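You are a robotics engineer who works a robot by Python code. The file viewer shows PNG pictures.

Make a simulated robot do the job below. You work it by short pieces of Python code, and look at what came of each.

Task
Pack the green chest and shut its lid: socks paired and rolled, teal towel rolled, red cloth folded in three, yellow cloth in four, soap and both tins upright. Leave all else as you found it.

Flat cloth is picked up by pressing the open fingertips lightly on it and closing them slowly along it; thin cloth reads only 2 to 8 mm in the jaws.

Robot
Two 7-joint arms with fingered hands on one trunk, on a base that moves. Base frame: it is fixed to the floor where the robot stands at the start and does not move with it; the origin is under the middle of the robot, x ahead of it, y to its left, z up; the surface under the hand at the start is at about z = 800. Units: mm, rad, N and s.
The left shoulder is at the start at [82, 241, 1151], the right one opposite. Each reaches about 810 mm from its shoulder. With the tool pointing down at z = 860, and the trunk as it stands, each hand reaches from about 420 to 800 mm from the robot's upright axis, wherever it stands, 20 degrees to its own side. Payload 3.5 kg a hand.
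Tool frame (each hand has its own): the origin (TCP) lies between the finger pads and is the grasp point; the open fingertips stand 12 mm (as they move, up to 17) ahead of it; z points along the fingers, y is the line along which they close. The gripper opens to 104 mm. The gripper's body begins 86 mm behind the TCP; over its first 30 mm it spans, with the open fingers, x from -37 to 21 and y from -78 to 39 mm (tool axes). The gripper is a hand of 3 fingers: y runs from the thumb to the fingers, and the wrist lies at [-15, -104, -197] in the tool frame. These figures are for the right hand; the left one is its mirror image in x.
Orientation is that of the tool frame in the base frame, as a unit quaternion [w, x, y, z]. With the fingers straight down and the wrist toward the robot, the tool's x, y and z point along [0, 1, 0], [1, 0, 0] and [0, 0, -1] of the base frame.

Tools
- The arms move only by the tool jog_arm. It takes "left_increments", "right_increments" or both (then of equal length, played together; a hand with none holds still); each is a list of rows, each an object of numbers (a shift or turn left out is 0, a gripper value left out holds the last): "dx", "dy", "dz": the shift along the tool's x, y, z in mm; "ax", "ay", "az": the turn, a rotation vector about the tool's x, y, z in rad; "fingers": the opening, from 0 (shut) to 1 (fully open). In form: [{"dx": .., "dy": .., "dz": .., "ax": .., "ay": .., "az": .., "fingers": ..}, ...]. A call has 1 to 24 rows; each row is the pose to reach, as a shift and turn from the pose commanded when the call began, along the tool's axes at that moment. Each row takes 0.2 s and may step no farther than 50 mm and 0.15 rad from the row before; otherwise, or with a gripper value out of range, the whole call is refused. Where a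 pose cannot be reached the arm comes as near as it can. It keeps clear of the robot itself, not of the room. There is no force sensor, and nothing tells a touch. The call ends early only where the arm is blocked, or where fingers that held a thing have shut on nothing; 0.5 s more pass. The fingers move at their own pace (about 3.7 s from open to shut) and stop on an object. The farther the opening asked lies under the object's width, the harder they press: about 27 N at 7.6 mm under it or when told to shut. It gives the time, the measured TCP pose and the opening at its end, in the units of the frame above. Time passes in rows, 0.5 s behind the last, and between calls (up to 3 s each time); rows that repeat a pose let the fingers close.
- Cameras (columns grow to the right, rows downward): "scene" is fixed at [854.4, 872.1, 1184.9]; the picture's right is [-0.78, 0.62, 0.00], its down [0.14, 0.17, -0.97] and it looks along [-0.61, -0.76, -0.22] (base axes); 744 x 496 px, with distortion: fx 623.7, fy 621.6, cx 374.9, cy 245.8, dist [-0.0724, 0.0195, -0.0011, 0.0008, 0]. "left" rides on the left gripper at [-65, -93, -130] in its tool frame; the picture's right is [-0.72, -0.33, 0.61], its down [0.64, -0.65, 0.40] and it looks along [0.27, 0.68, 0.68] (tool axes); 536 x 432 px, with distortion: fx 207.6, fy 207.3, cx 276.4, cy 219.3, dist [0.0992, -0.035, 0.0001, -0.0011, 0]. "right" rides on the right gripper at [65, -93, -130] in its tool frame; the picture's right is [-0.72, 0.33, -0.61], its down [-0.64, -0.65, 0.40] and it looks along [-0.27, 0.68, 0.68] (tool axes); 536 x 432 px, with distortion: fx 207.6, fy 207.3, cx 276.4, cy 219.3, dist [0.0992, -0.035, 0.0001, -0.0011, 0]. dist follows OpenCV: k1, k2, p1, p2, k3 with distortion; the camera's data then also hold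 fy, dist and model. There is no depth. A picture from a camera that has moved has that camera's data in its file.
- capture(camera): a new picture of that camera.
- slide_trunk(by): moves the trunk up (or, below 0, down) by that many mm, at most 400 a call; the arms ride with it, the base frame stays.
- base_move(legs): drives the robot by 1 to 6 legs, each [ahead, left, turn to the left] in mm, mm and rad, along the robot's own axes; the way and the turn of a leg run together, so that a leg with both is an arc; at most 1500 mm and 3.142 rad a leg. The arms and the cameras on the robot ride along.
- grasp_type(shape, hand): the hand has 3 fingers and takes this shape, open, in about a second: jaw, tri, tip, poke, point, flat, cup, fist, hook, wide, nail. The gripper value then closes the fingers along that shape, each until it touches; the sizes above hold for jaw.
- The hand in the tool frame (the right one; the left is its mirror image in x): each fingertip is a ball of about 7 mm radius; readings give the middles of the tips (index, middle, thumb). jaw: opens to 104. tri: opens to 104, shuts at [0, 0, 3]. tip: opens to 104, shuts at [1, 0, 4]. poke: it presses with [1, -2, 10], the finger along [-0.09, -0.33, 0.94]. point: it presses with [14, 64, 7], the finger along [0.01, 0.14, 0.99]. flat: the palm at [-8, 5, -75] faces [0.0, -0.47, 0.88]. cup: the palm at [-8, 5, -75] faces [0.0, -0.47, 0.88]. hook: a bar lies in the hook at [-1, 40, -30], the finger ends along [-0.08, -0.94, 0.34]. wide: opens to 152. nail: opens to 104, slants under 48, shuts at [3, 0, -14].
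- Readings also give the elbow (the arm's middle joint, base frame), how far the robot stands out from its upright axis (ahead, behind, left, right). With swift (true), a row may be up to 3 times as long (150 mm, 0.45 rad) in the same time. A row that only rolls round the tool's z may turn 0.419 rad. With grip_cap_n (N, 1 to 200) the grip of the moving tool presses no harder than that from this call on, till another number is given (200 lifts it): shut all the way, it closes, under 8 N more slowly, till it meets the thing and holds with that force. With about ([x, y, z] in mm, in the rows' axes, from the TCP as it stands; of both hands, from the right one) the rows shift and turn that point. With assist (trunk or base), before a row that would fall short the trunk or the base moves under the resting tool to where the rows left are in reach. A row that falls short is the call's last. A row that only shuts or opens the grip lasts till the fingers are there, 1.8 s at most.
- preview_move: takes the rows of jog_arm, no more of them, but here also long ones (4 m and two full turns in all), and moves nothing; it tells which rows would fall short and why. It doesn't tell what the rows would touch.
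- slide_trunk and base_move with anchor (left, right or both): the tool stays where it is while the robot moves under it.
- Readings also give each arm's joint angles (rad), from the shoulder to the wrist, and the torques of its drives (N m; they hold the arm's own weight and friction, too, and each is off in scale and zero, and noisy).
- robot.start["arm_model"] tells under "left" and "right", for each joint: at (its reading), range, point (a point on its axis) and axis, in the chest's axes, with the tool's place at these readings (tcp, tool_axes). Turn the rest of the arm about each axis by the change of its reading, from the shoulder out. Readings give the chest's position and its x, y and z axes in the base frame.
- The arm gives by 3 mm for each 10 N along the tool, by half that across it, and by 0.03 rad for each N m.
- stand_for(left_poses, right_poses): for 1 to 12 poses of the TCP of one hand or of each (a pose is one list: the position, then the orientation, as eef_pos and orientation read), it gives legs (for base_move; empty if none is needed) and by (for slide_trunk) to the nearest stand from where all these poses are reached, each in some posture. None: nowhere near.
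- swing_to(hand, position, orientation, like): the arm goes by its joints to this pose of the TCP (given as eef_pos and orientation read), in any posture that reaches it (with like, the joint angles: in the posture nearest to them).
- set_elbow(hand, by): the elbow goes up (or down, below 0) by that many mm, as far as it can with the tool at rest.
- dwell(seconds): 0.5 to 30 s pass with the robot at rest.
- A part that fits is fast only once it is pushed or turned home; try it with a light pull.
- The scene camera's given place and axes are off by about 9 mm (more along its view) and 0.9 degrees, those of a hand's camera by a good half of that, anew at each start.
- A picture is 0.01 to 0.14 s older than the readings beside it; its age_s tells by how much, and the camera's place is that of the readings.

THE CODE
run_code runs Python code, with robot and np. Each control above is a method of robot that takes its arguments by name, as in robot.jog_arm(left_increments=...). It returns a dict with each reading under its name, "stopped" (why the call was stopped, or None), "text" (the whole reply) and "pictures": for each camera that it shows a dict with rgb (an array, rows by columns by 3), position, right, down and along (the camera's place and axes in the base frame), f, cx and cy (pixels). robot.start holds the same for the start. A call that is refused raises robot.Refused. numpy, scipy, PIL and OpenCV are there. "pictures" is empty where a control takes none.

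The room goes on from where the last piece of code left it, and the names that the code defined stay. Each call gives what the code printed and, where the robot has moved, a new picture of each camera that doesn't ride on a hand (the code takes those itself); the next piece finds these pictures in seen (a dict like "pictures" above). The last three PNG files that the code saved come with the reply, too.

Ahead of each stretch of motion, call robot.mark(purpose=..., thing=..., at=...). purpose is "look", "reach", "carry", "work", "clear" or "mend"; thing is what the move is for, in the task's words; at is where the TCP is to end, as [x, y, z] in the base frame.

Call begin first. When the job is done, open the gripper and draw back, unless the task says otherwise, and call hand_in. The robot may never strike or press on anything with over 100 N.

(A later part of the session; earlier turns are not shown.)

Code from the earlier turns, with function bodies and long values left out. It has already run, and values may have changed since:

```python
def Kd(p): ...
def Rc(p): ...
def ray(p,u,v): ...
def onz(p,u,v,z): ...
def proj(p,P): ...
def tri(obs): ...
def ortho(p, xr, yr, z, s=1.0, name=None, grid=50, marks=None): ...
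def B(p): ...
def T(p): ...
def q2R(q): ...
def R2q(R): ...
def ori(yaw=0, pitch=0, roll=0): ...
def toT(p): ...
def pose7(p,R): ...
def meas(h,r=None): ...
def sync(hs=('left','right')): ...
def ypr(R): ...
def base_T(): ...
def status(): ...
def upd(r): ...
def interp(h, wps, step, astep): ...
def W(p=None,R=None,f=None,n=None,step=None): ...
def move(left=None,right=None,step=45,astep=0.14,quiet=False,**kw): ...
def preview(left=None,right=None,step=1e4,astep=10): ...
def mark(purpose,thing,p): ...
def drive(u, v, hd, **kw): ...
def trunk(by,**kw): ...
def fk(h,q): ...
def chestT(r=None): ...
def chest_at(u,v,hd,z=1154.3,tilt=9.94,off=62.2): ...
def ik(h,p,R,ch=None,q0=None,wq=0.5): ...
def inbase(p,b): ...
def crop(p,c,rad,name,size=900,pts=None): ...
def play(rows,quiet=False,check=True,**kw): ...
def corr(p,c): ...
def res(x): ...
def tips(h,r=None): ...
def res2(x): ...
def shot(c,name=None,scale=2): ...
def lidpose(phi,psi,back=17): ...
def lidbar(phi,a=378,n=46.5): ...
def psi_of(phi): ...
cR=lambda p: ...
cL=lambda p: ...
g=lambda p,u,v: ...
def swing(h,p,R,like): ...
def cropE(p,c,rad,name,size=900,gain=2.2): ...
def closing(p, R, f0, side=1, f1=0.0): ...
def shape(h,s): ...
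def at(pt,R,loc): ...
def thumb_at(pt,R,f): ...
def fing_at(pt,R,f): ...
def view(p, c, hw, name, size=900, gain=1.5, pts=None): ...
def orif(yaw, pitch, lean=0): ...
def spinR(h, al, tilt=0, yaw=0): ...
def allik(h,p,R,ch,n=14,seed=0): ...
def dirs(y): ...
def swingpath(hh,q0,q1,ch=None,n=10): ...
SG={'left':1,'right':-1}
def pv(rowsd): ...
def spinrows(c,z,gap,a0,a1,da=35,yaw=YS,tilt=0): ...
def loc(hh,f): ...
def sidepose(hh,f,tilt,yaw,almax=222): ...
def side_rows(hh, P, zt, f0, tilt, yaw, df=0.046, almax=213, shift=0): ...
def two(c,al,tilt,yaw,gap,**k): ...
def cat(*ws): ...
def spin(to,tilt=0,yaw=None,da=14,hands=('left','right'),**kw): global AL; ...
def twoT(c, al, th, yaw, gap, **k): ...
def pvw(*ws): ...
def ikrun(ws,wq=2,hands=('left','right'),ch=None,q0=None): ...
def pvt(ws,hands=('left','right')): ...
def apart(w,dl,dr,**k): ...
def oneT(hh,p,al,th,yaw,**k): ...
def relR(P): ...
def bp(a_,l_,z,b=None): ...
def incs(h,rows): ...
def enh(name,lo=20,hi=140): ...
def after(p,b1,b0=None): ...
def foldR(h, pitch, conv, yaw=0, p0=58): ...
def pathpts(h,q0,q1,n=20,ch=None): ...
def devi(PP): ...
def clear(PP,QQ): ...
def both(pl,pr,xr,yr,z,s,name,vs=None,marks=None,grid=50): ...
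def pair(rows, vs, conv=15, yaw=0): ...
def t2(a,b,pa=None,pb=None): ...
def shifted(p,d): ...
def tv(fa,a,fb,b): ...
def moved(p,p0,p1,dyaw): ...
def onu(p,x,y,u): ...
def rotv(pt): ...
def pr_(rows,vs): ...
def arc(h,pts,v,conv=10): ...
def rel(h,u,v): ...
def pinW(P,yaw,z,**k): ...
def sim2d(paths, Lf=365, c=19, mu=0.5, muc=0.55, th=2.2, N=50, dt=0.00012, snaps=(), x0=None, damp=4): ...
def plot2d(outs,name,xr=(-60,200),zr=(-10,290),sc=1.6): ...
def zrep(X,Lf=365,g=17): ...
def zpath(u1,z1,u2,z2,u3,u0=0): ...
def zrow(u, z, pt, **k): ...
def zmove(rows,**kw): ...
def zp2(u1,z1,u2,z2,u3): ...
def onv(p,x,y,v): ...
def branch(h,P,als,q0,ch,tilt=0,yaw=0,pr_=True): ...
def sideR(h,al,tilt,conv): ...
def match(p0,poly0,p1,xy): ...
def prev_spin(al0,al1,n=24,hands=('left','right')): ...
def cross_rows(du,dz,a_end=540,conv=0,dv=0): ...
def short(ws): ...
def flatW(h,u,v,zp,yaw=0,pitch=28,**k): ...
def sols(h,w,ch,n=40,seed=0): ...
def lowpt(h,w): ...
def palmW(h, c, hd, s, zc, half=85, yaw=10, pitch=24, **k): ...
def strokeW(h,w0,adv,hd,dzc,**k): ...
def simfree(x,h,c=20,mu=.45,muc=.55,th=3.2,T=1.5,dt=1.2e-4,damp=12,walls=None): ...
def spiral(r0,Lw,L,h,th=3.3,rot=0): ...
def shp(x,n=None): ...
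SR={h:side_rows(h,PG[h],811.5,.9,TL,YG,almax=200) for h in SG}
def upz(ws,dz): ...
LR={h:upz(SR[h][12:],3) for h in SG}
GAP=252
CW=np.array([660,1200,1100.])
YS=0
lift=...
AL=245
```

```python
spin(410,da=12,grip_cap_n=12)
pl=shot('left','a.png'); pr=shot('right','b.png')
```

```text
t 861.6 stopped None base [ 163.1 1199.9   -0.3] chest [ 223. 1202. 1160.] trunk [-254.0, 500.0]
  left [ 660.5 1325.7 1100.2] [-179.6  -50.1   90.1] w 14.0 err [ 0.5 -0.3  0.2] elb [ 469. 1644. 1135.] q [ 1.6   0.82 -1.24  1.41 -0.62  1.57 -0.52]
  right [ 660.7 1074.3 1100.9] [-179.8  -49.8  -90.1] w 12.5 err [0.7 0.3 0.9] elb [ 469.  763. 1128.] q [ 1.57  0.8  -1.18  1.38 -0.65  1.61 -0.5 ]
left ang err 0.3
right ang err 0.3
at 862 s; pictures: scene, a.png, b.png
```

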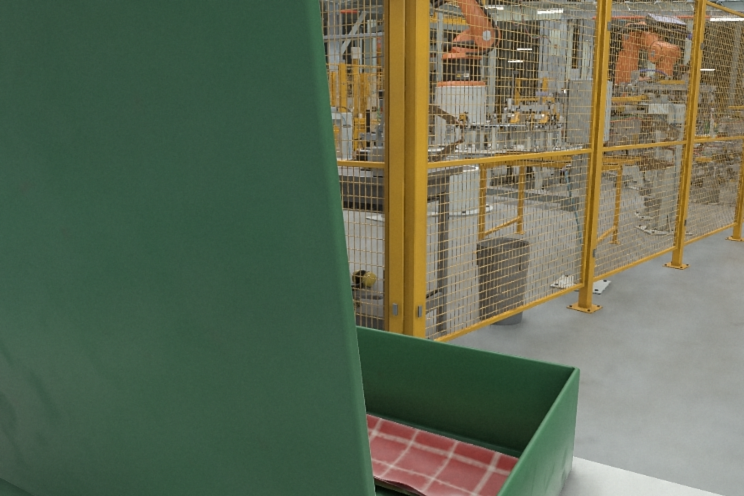

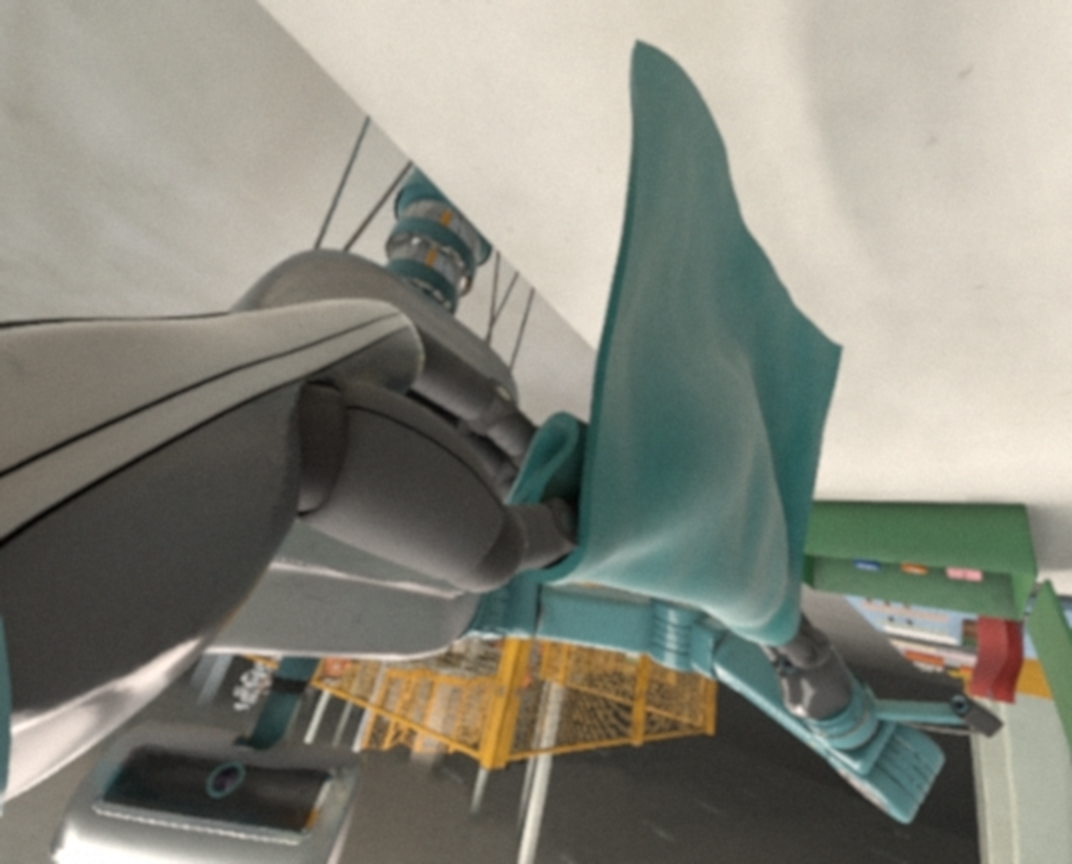

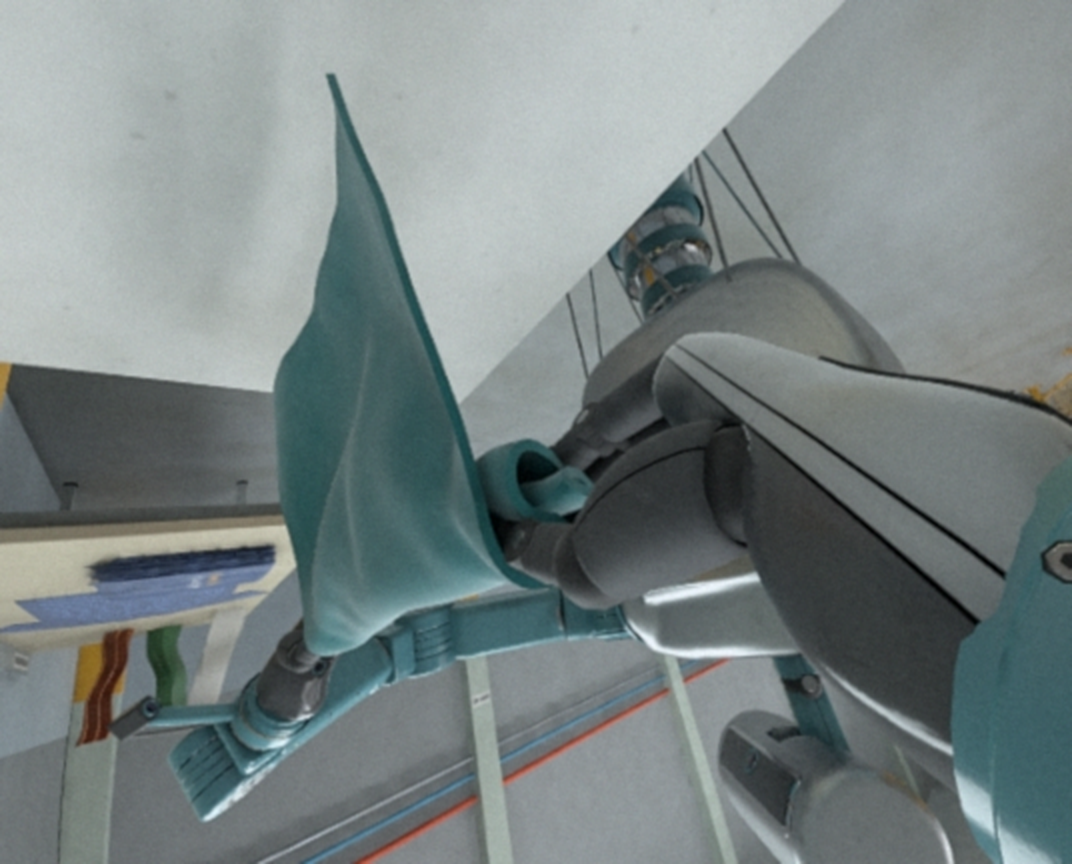

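```python
status()
print(AL,YS,CW,GAP)
shot('scene','s.png'); shot('left','l.png'); shot('right','r.png')
```

```text
t 861.6 stopped None base [ 163.1 1199.9   -0.3] chest [ 223. 1202. 1160.] trunk [-254.0, 500.0]
  left [ 660.5 1325.7 1100.2] [-179.6  -50.1   90.1] w 14.0 err [ 0.5 -0.3  0.2] elb [ 469. 1644. 1135.] q [ 1.6   0.82 -1.24  1.41 -0.62  1.57 -0.52]
  right [ 660.7 1074.3 1100.9] [-179.8  -49.8  -90.1] w 12.5 err [0.7 0.3 0.9] elb [ 469.  763. 1128.] q [ 1.57  0.8  -1.18  1.38 -0.65  1.61 -0.5 ]
410 0 [ 660. 1200. 1100.] 252
at 863 s; pictures: s.png, l.png, r.png
```

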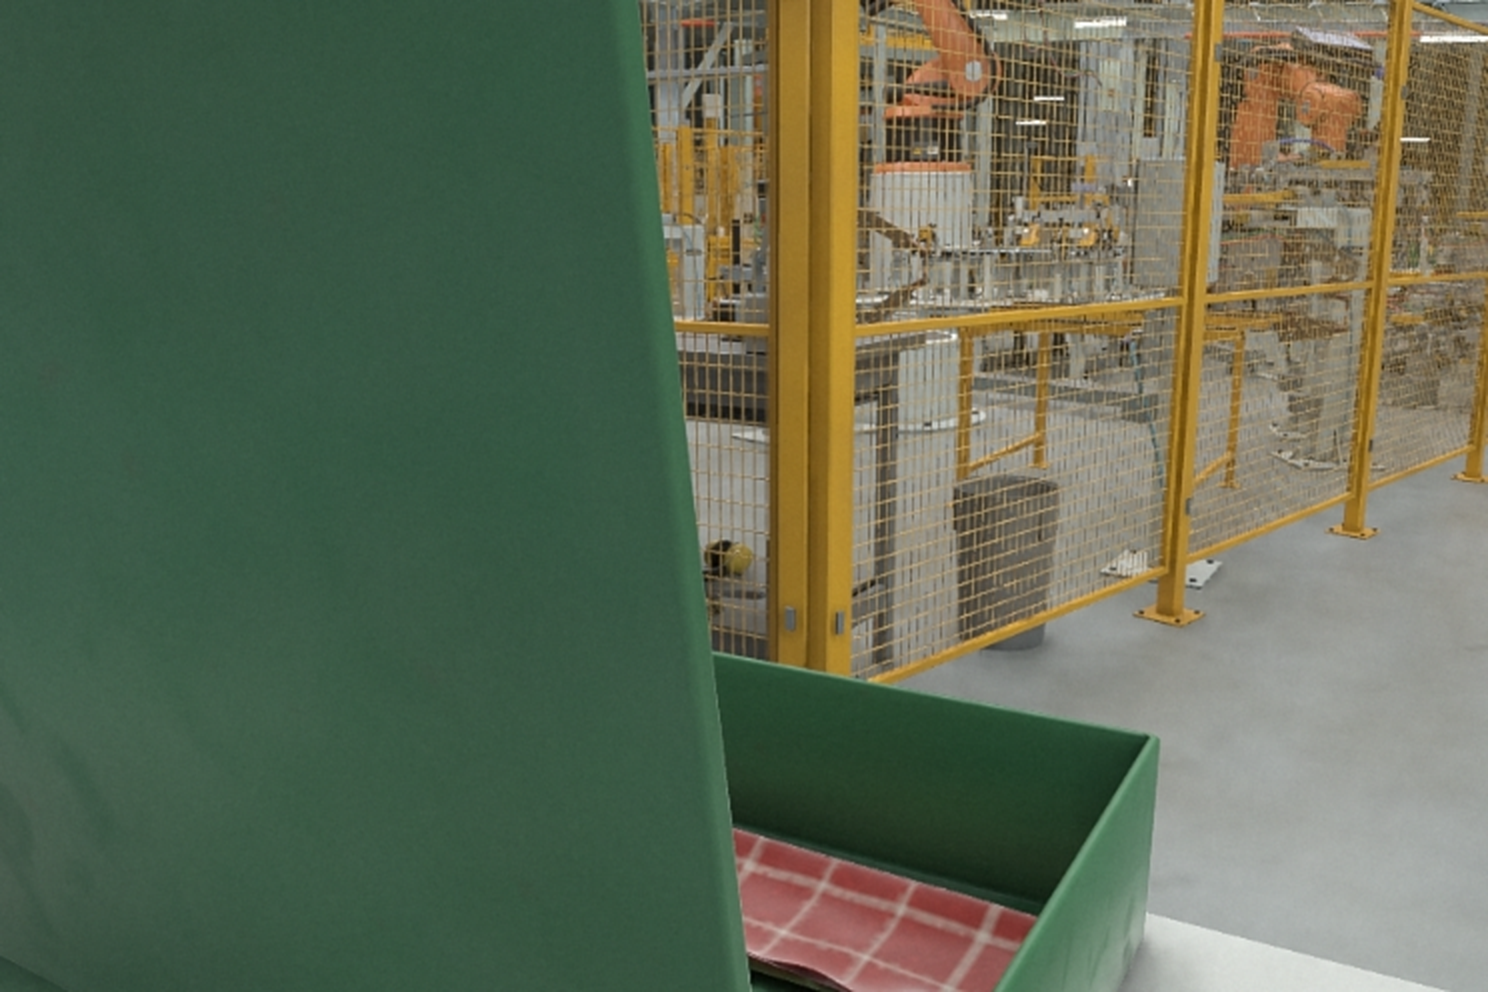

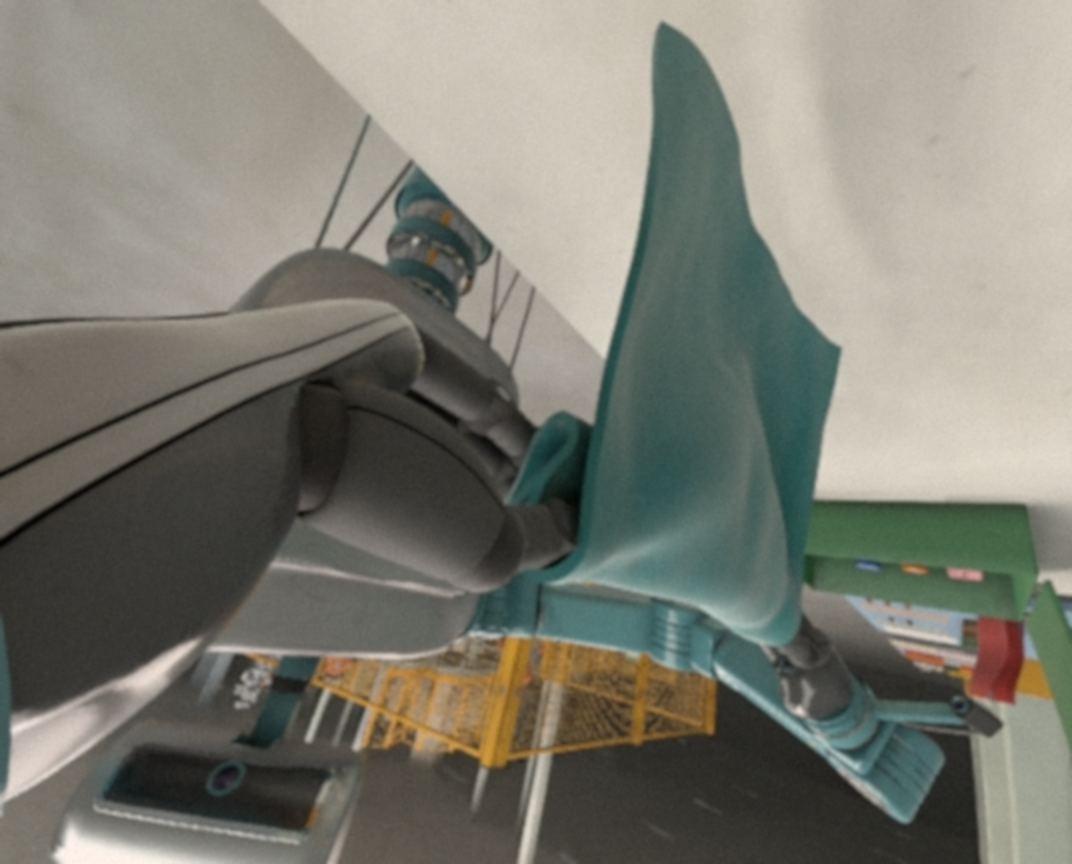

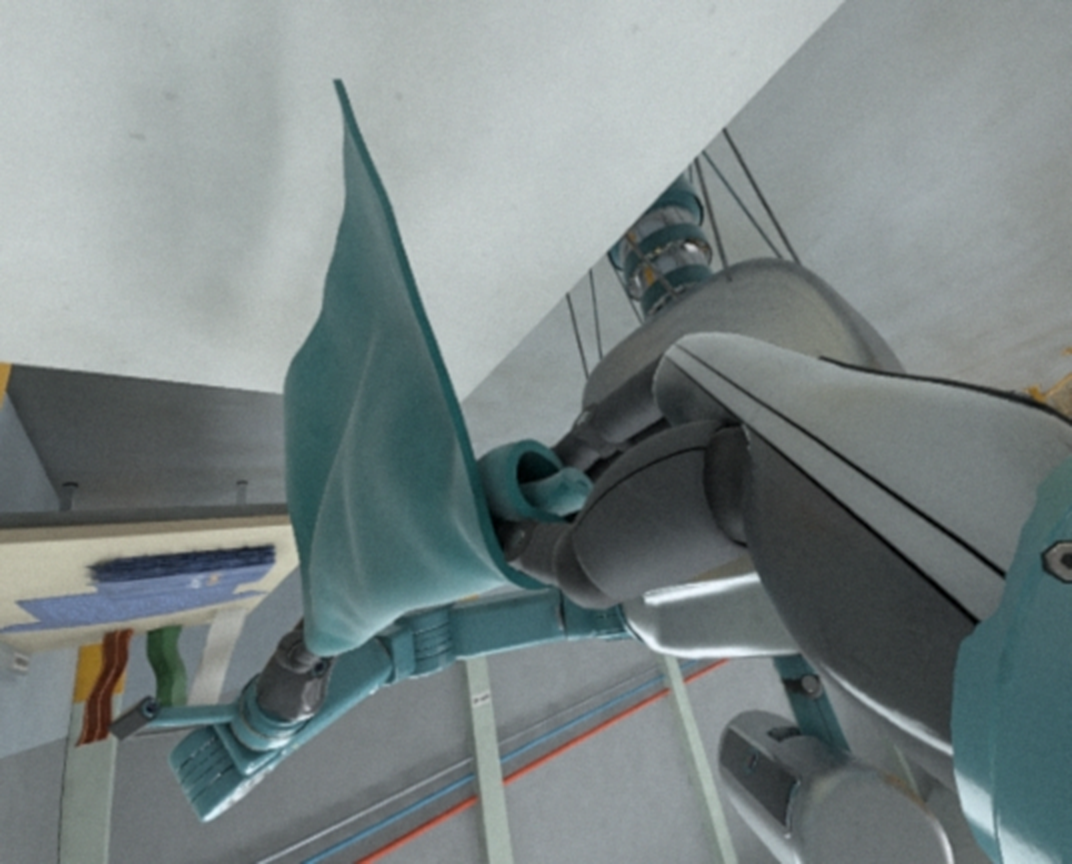

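```python
print(prev_spin(AL,545))
mark('work','teal towel',[660,1200,1100])
spin(540,da=12,grip_cap_n=12)
pl=shot('left','l.png'); pr=shot('right','r.png')
```

```text
['every row is in reach']
t 866.1 stopped None base [ 163.  1199.9   -0.3] chest [ 223. 1202. 1161.] trunk [-254.0, 500.0]
  left [ 660.5 1326.  1100.4] [  0.1   0.  -89.8] w 12.5 err [0.5 0.  0.4] elb [ 350. 1712. 1068.] q [ 0.9   1.18 -0.85  2.14 -1.13  0.13 -2.3 ]
  right [ 660.6 1073.6 1100.2] [ 0.   0.2 90.2] w 9.4 err [ 0.6 -0.4  0.2] elb [ 345.  696. 1053.] q [ 0.81  1.13 -0.73  2.12 -1.19  0.18 -2.26]
left ang err 0.3
right ang err 0.3
at 867 s; pictures: scene, l.png, r.png
```

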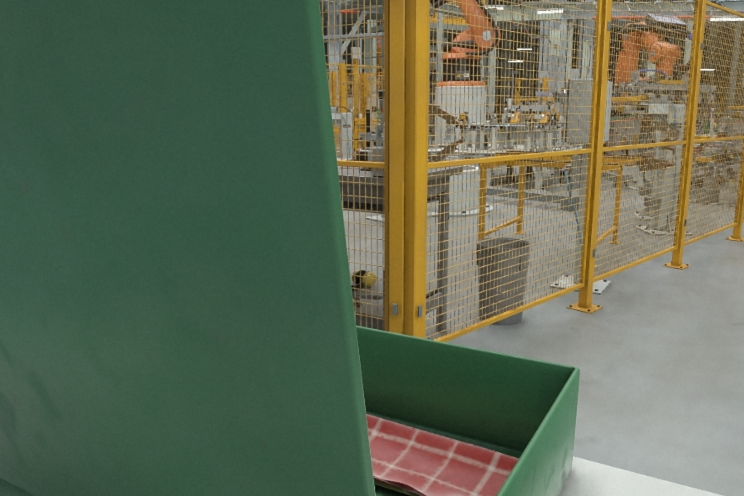

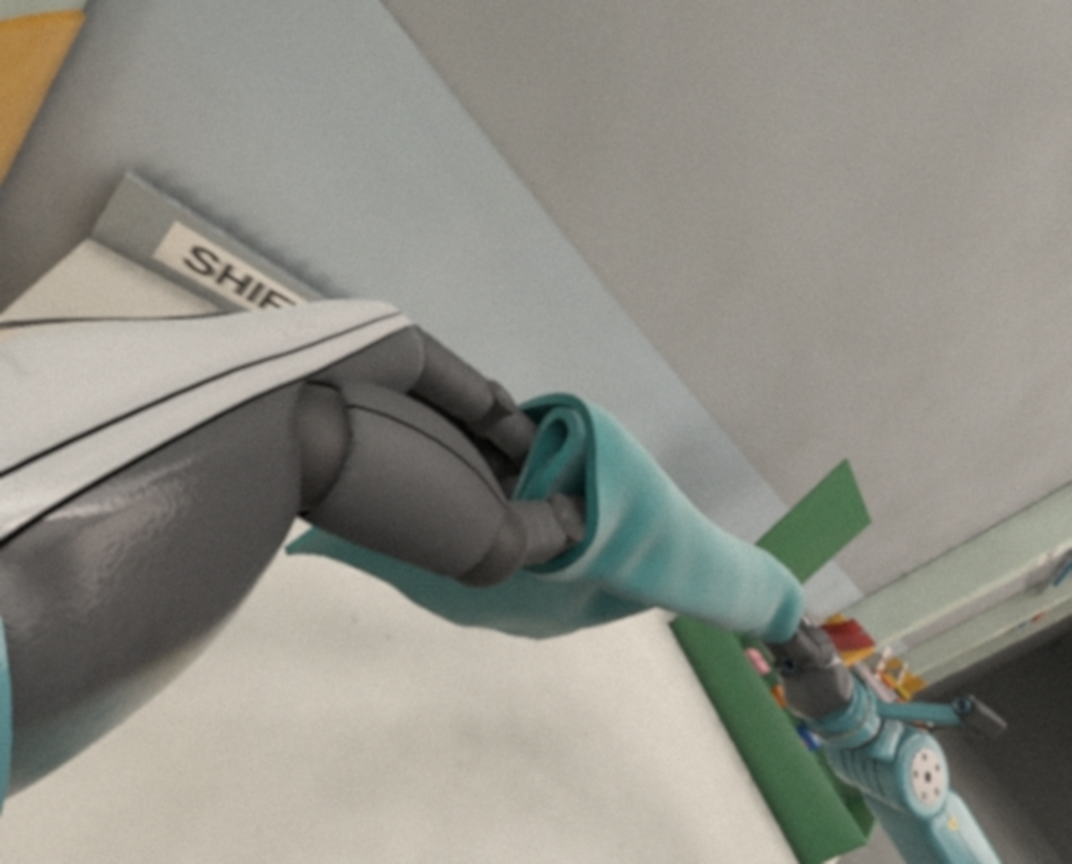

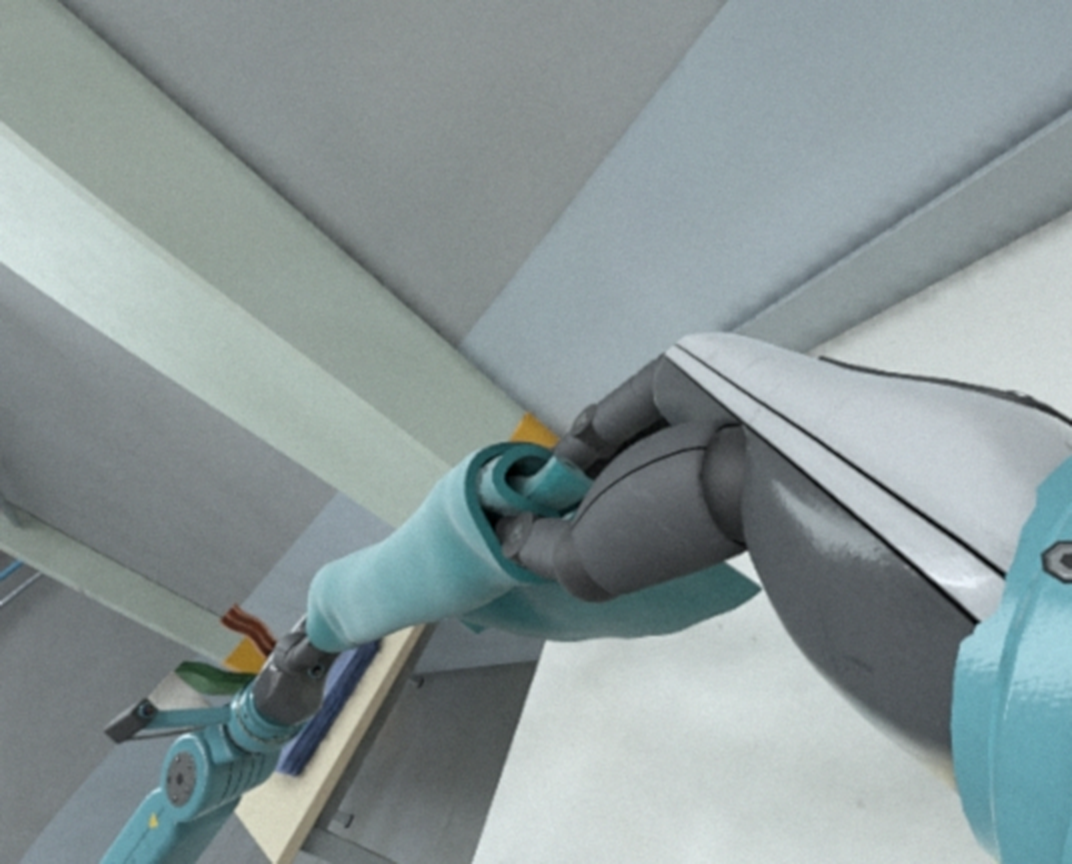

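```python
print(t2((287,550),(481,632)))
print(onv(pr,760/2,590/2,1056), onv(pl,287/2,550/2,1345))
fa=view(pl,[660,1150,1050],200,'a.png');fb=view(pr,[660,1250,1050],200,'b.png')
print(pl['position'],pr['position'])
print([ (j['range']) for j in robot.start['arm_model']['left']['joints']] if 'joints' in robot.start['arm_model']['left'] else robot.start['arm_model']['left'])
```

```text
(array([ 711., 1364.,  976.]), [array([-1.7,  3.9]), array([-0.2, -1.9])])
[ 699. 1056.  979.] [ 748. 1345.  936.]
[ 563.96312592 1448.27151742 1162.08578924] [ 566.73542608  938.51014099 1165.00583482]
{'at': [-0.72798, 1.30603, 1.70728, 2.17206, 1.65754, -1.70571, 0.34261], 'range': [[-1.15192, 2.96706], [-0.40143, 2.56563], [-2.56563, 2.56563], [0.03491, 2.51327], [-2.86234, 2.86234], [-2.00713, 2.00713], [-3.00197, 3.00197]], 'point': [[20.0, 173.5, 0.0], [20.0, 240.5, 0.0], [4.2, 327.8, -17.7], [-17.2, 539.1, -35.8], [35.5, 536.5, 41.5], [137.6, 473.7, 188.0], [177.7, 473.6, 150.4]], 'axis': [[0.0, -1.0, 0.0], [0.7465, 0.0, -0.6654], [0.1742, -0.9651, 0.1954], [0.8269, 0.0356, -0.5612], [-0.5395, 0.3321, -0.7737], [-0.2299, -0.9421, -0.244], [-0.73, 0.0011, 0.6834]], 'slides': [False, False, False, False, False, False, False], 'tcp': [274.3, 458.3, 11.7], 'tool_axes': [[0.0004, 1.0, -0.0012], [0.9851, -0.0001, 0.1717], [0.1717, -0.0013, -0.9851]]}
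at 867 s; pictures: a.png, b.png
```

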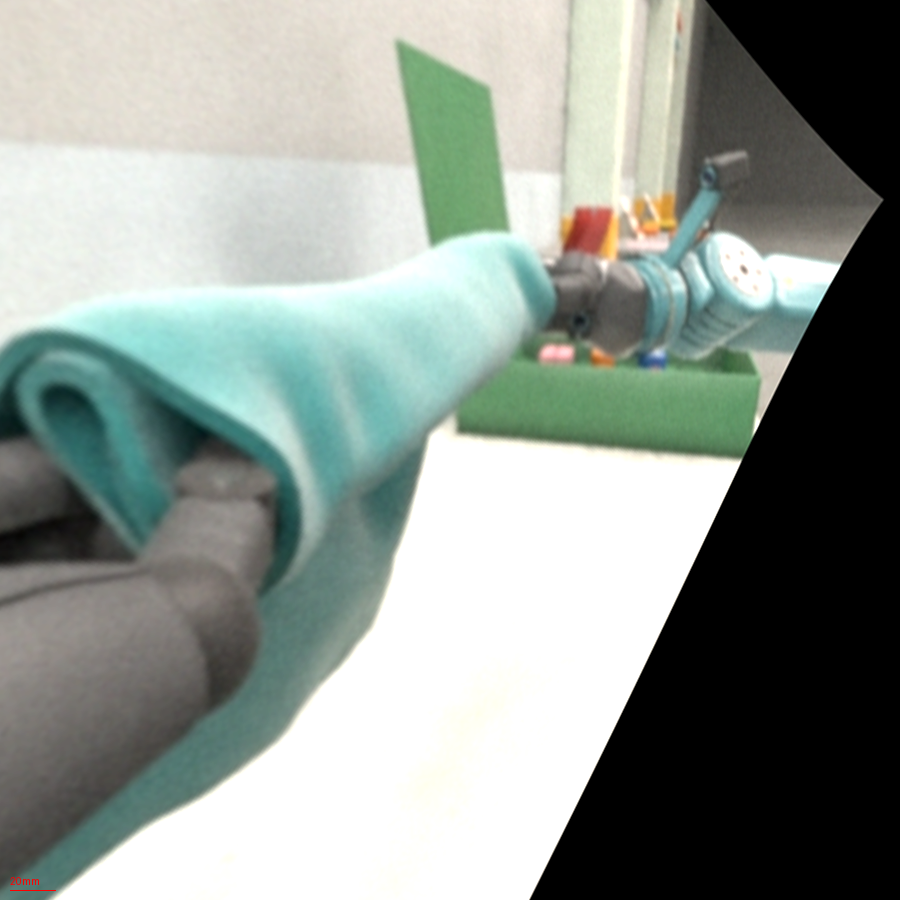

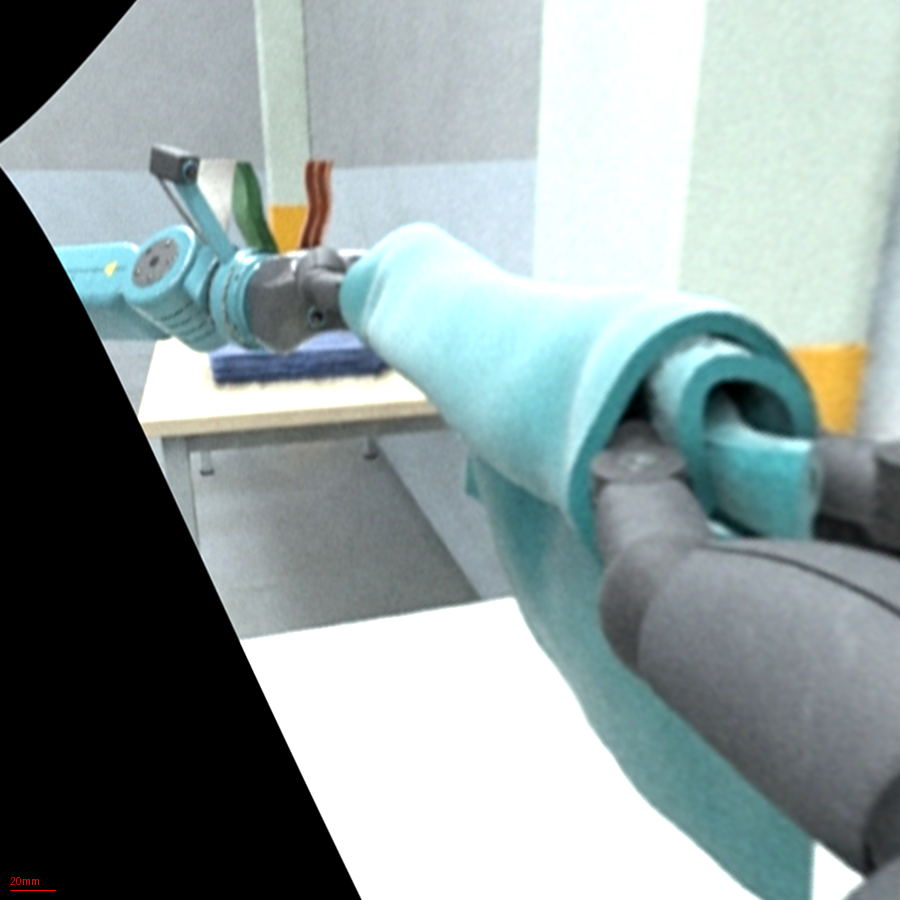

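```python
for ue in (640,680,720):
    ws=[two([ue-110,1200,1000],535,5,0,252),two([ue-150,1200,935],532,10,0,252),two([ue-110,1200,900],530,14,0,252),two([ue-60,1200,865],528,18,0,252),two([ue,1200,830],526,20,0,252)]
    print(ue,short(ws),[lowpt(h,ws[-1][h]) for h in SG]);ikrun(ws,hands=('left',))
for u in (620,660,700):
  for pt in (-40,-55,-70):
    w={h:W([u,1200+SG[h]*95,825],foldR(h,pt,15)) for h in SG}
    q,e,pts=ik('left',w['left']['p'],w['left']['R'],None,[1.49,0.69,-1.67,1.6,0.24,-0.52,1.3]);print(u,pt,q.round(2),round(e,1),'cam',(w['left']['p']+w['left']['R']@[-65,-93,-130]).round())
```

```text
640 {'left': 'ok', 'right': 'ok'} [np.float64(809.0), np.float64(809.0)]
left [ 0.59  1.47 -1.08  2.47 -1.5  -0.24 -2.19] 0.1 elb [ 279. 1739. 1113.] wr [ 425. 1523. 1011.] cam [ 443. 1449. 1084.]
left [ 0.46  1.46 -1.2   2.46 -1.48 -0.32 -2.41] 0.0 elb [ 272. 1739. 1103.] wr [ 384. 1520.  969.] cam [ 407. 1441. 1034.]
left [ 0.61  1.34 -1.27  2.32 -1.2  -0.21 -2.65] 0.1 elb [ 293. 1730. 1076.] wr [ 424. 1517.  951.] cam [ 450. 1433. 1009.]
left [ 0.91  1.22 -1.51  2.14 -0.93 -0.17 -2.84] 0.1 elb [ 334. 1715. 1063.] wr [ 475. 1511.  932.] cam [ 503. 1424.  984.]
left [ 0.98  1.06 -1.51  1.88 -0.9  -0.06 -2.81] 0.0 elb [ 371. 1691. 1041.] wr [ 535. 1508.  907.] cam [ 565. 1419.  955.]
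680 {'left': 'ok', 'right': 'ok'} [np.float64(809.0), np.float64(809.0)]
left [ 0.63  1.37 -1.01  2.35 -1.55 -0.13 -2.08] 0.2 elb [ 296. 1732. 1089.] wr [ 464. 1523. 1011.] cam [ 483. 1449. 1084.]
left [ 0.53  1.38 -1.14  2.37 -1.42 -0.21 -2.38] 0.1 elb [ 285. 1733. 1085.] wr [ 424. 1520.  969.] cam [ 447. 1441. 1034.]
left [ 0.77  1.28 -1.33  2.21 -1.15 -0.14 -2.61] 0.1 elb [ 315. 1722. 1067.] wr [ 465. 1517.  951.] cam [ 490. 1433. 1009.]
left [ 1.02  1.15 -1.54  2.01 -1.   -0.1  -2.7 ] 0.1 elb [ 358. 1705. 1060.] wr [ 515. 1511.  932.] cam [ 543. 1424.  984.]
left [ 0.98  0.98 -1.43  1.73 -0.98  0.05 -2.71] 0.0 elb [ 387. 1676. 1029.] wr [ 575. 1508.  907.] cam [ 605. 1419.  955.]
720 {'left': 'ok', 'right': 'ok'} [np.float64(809.0), np.float64(809.0)]
left [ 0.51  1.21 -0.75  2.22 -1.15  0.07 -2.47] 0.1 elb [ 306. 1717. 1047.] wr [ 505. 1523. 1011.] cam [ 523. 1449. 1084.]
left [ 0.41  1.26 -0.87  2.26 -1.21 -0.03 -2.55] 0.0 elb [ 290. 1722. 1052.] wr [ 464. 1520.  969.] cam [ 487. 1441. 1034.]
left [ 0.8   1.19 -1.26  2.09 -1.09 -0.04 -2.63] 0.2 elb [ 332. 1712. 1053.] wr [ 505. 1517.  951.] cam [ 530. 1433. 1009.]
left [ 1.01  1.07 -1.44  1.87 -1.08  0.   -2.6 ] 0.1 elb [ 374. 1692. 1047.] wr [ 555. 1511.  932.] cam [ 583. 1424.  984.]
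left [ 0.96  0.88 -1.3   1.56 -1.01  0.18 -2.71] 0.0 elb [ 402. 1656. 1013.] wr [ 615. 1508.  907.] cam [ 645. 1419.  955.]
620 -40 [ 1.41  0.6  -1.52  1.6   1.48 -1.25  1.  ] 0.0 cam [ 634. 1274.  996.]
620 -55 [ 1.32  0.45 -1.35  1.27  1.61 -1.51  0.83] 0.0 cam [ 678. 1274.  986.]
620 -70 [ 1.25  0.24 -1.17  0.84  1.57 -1.79  0.67] 0.0 cam [ 717. 1274.  966.]
660 -40 [ 1.38  0.5  -1.43  1.38  1.48 -1.32  0.86] 0.0 cam [ 674. 1274.  996.]
660 -55 [ 1.31  0.31 -1.24  0.98  1.52 -1.6   0.68] 0.0 cam [ 718. 1274.  986.]
660 -70 [ 1.42 -0.03 -1.44  0.2   1.77 -1.76  0.32] 5.6 cam [ 757. 1274.  966.]
700 -40 [ 1.36  0.38 -1.32  1.12  1.45 -1.38  0.71] 0.0 cam [ 714. 1274.  996.]
700 -55 [ 1.37  0.07 -1.04  0.48  1.31 -1.66  0.4 ] 0.0 cam [ 758. 1274.  986.]
700 -70 [ 1.47 -0.01 -1.6   0.2   1.92 -1.68  0.33] 31.7 cam [ 797. 1274.  966.]
at 867 s; pictures: scene
```

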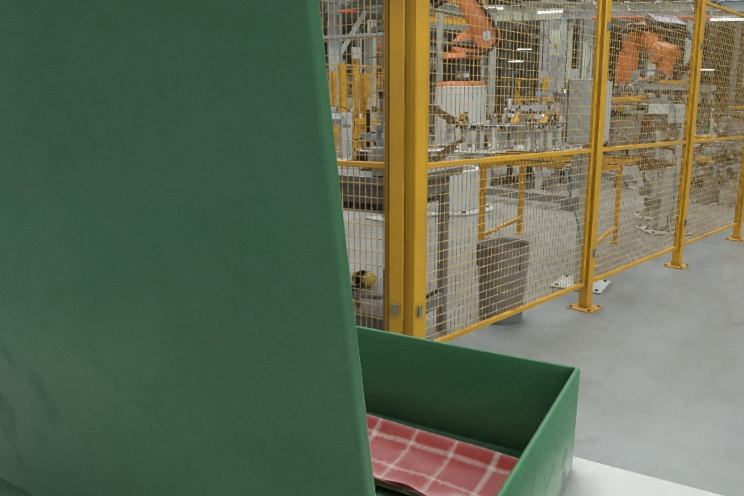

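```python
ws=[two([530,1200,1000],535,5,0,252),two([490,1200,935],531,10,0,252),two([535,1200,912],529,13,0,252,step=25),two([590,1200,880],528,16,0,252,step=25)]
print(short(ws))
mark('carry','teal towel',[665,1200,830])
move(**cat(*ws),grip_cap_n=12)
pl=shot('left');pr=shot('right')
fa=view(pl,[600,1230,830],200,'a.png',gain=1.1);fb=view(pr,[600,1170,830],200,'b.png',gain=1.1)
```

```text
{'left': 'ok', 'right': 'ok'}
t 870.9 stopped None base [ 163.  1199.9   -0.3] chest [ 223. 1202. 1159.] trunk [-254.0, 500.0]
  left [ 590.5 1326.1  880.2] [  3.5 -11.4 -73.6] w 11.7 err [0.5 0.1 0.2] elb [ 331. 1715. 1059.] q [ 0.86  1.22 -1.39  2.14 -0.85 -0.12 -2.88]
  right [ 589.9 1074.8  880.7] [ -3.3 -11.6  74. ] w 5.1 err [-0.1  0.8  0.7] elb [ 326.  687. 1057.] q [ 0.84  1.22 -1.37  2.13 -0.89 -0.1  -2.84]
at 871 s; pictures: scene, a.png, b.png
```

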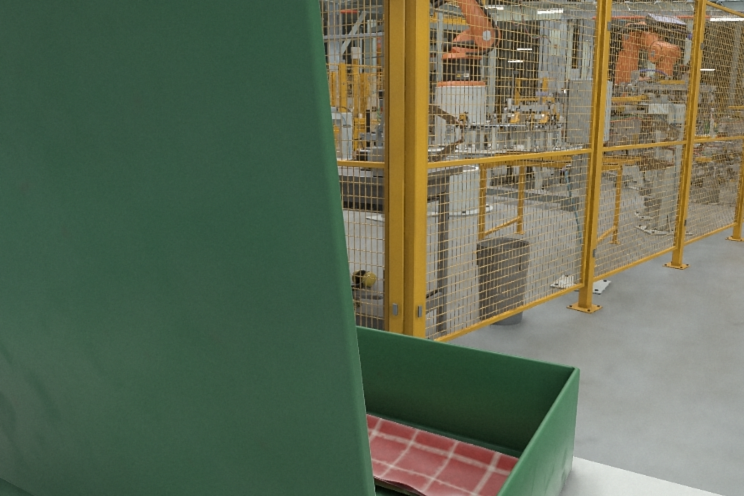

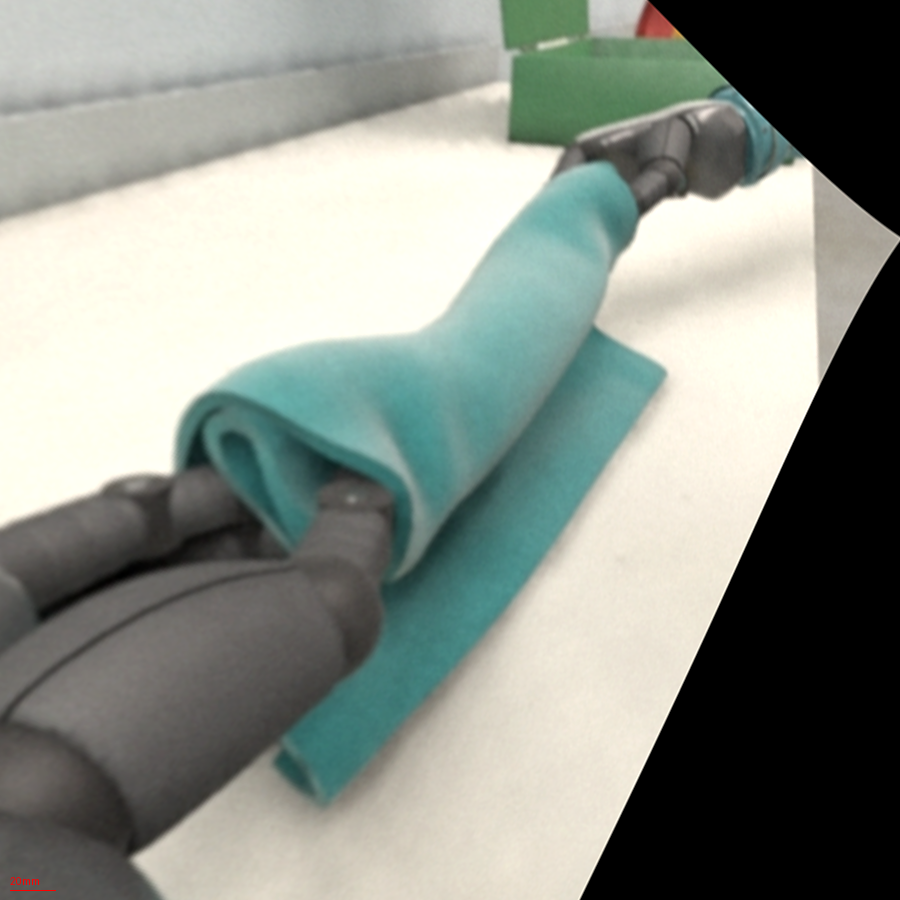

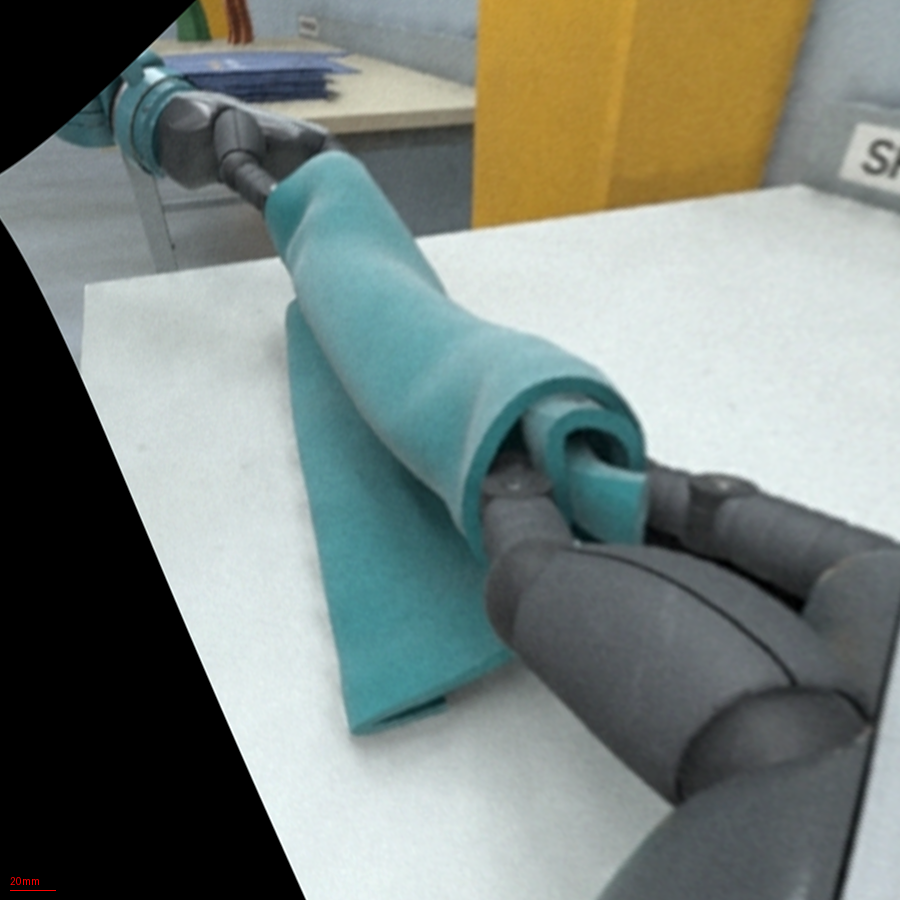

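```python
def oz(f,x,y,z=802):
    p,a,b=f(x,y);return onz(p,a,b,z).round()
print(oz(fa,325,802),oz(fa,275,765),oz(fa,665,375),oz(fb,352,732),oz(fb,443,708),oz(fb,288,310))
for ue in (740,760):
    ws=[two([640,1200,886],528,16,0,252),two([680,1200,880],528,16,0,252),two([ue,1200,830],526,20,0,252)];print(short(ws))
```

```text
[ 575. 1367.  802.] [ 595. 1365.  802.] [ 528. 1069.  802.] [ 525. 1078.  802.] [ 555. 1073.  802.] [ 574. 1408.  802.]
{'left': 'ok', 'right': 'ok'}
{'left': 'ok', 'right': 'ok'}
at 871 s; pictures: scene
```

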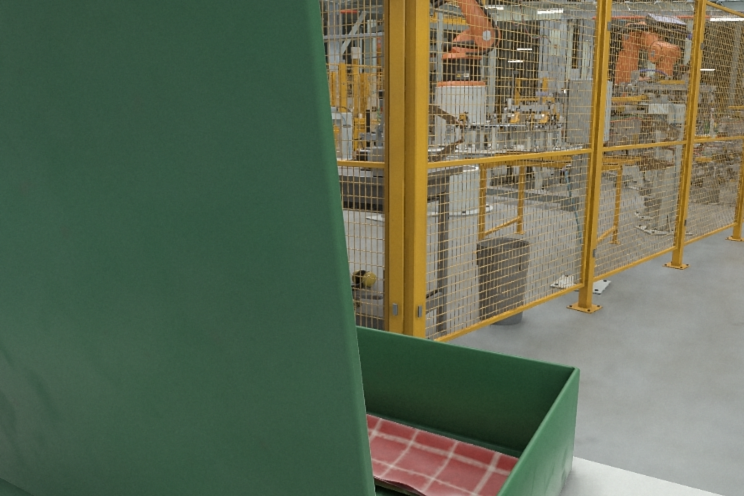

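```python
move(**cat(two([625,1200,890],528,16,0,252,step=25),two([655,1200,886],528,16,0,252,step=25)),grip_cap_n=12)
pl=shot('left');pr=shot('right')
fa=view(pl,[650,1230,830],200,'a.png',gain=1.1);fb=view(pr,[650,1170,830],200,'b.png',gain=1.1)
```

```text
t 872.2 stopped None base [ 163.  1199.9   -0.3] chest [ 223. 1202. 1159.] trunk [-254.0, 500.0]
  left [ 655.  1326.4  886.9] [  3.4 -11.4 -73.6] w 11.7 err [0.  0.4 0.9] elb [ 369. 1699. 1055.] q [ 1.04  1.11 -1.44  1.94 -0.77 -0.   -2.87]
  right [ 655.5 1074.5  887.1] [ -3.3 -11.6  74. ] w 5.1 err [0.5 0.5 1.1] elb [ 365.  705. 1052.] q [ 1.01  1.1  -1.41  1.92 -0.82  0.02 -2.82]
at 872 s; pictures: scene, a.png, b.png
```

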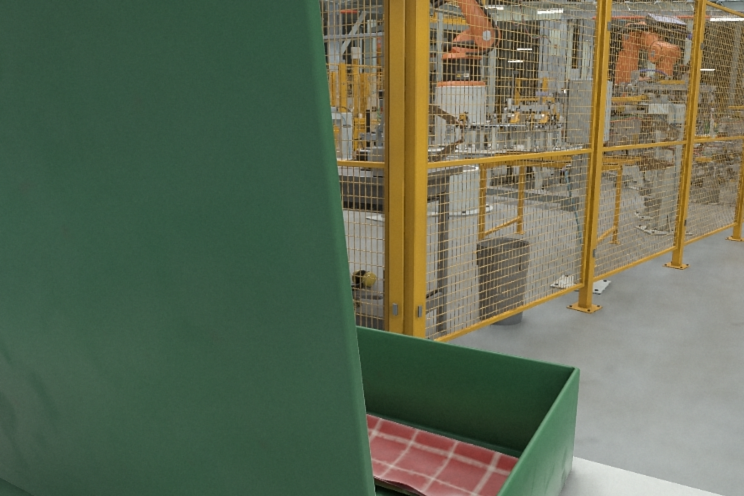

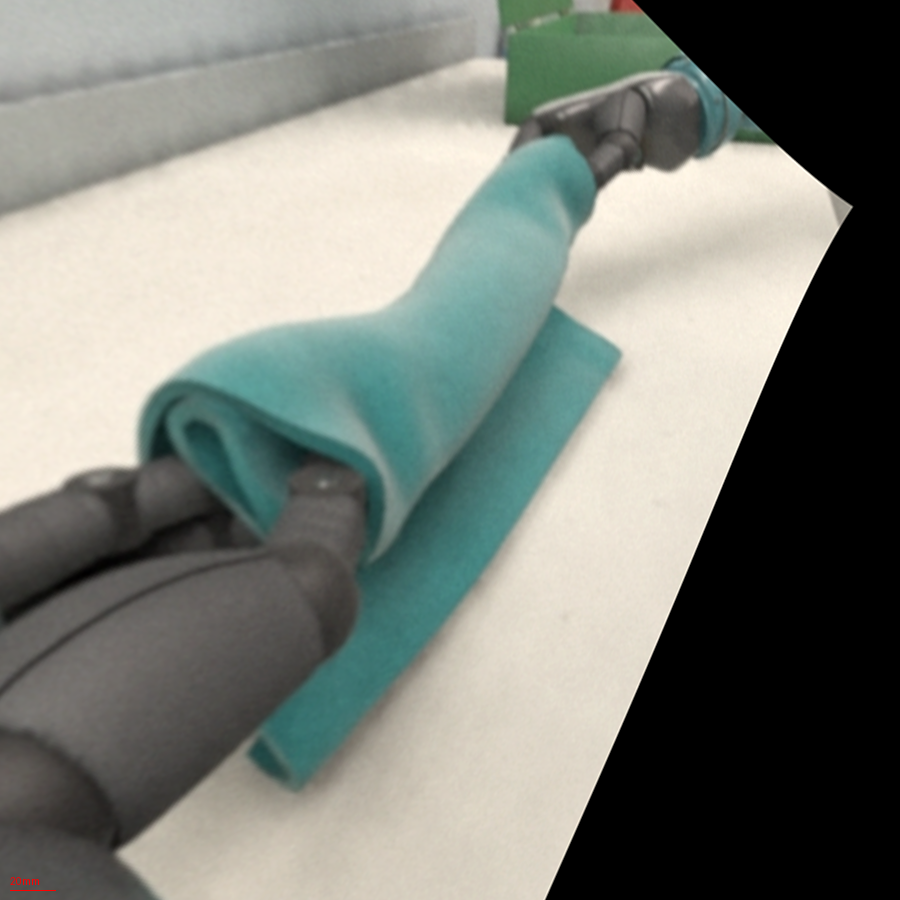

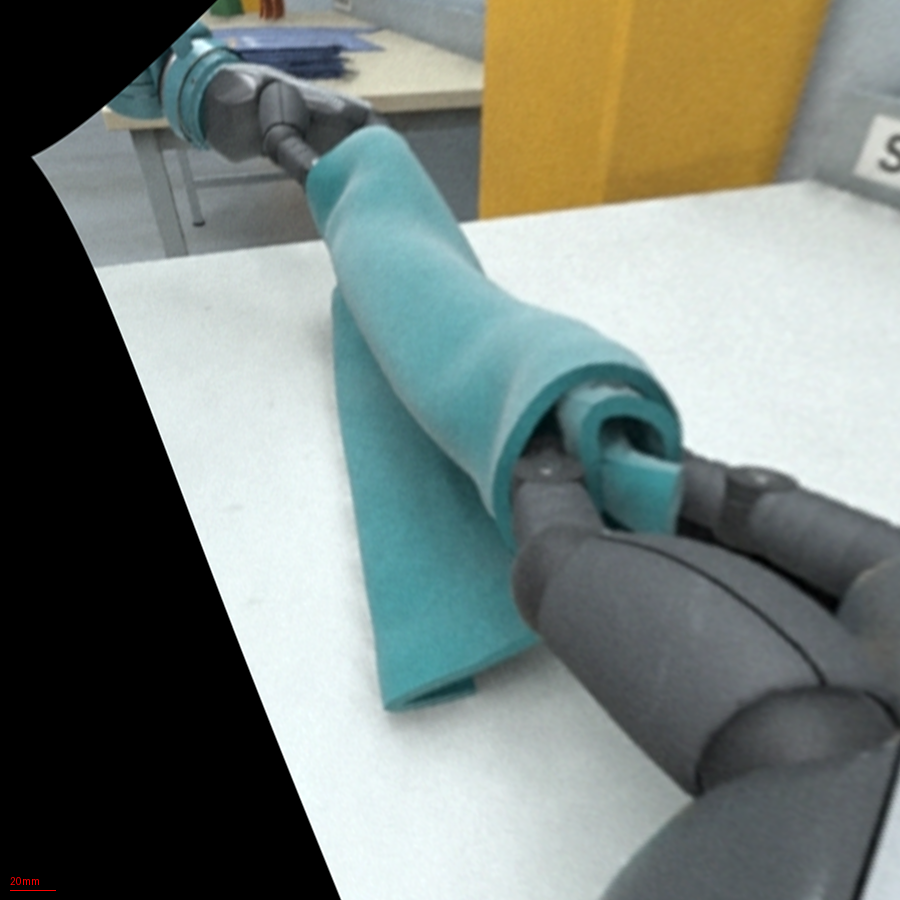

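```python
ws=[two([640,1200,935],530,12,0,252),two([590,1200,972],532,8,0,252),two([500,1200,972],532,8,0,252)]
print(short(ws))
mark('mend','teal towel',[500,1200,972])
move(**cat(*ws),grip_cap_n=12)
pl=shot('left');pr=shot('right')
fa=view(pl,[520,1230,880],200,'a.png',gain=1.1);fb=view(pr,[520,1170,880],200,'b.png',gain=1.1)
```

```text
{'left': ' row 3 (row 3: joint 4 at its end (1 is at the shoulder); sh', 'right': 'ok'}
PREVIEW (N=6,k=1): left hand would fall short: row 6 (row 6: joint 4 at its end (1 is at the shoulder); short by 6.0 mm and 0.0 rad; the last pose is in reach with the trunk moved by 50.0 mm; with assist the robot looks for a place from which the rows are in reach)
left fingertips at the last pose, as now bent (base frame): [[35.0, 1417.0, 976.0], [31.0, 1419.0, 960.0], [15.0, 1412.0, 978.0]]
right fingertips at the last pose, as now bent (base frame): [[115.0, 1189.0, 976.0], [113.0, 1184.0, 961.0], [97.0, 1181.0, 979.0]]
Traceback (most recent call last):
  File "code352", line 4, in <module>
    move(**cat(*ws),grip_cap_n=12)
    ~~~~^^^^^^^^^^^^^^^^^^^^^^^^^^
  File "code4", line 69, in move
    return play(rows,quiet,**kw)
  File "code17", line 12, in play
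    print('PREVIEW (N=%d,k=%d):'%(N,k),t);raise RuntimeError('would fall short')
                                          ^^^^^^^^^^^^^^^^^^^^^^^^^^^^^^^^^^^^^^
RuntimeError: would fall short
at 872 s; pictures: scene
```

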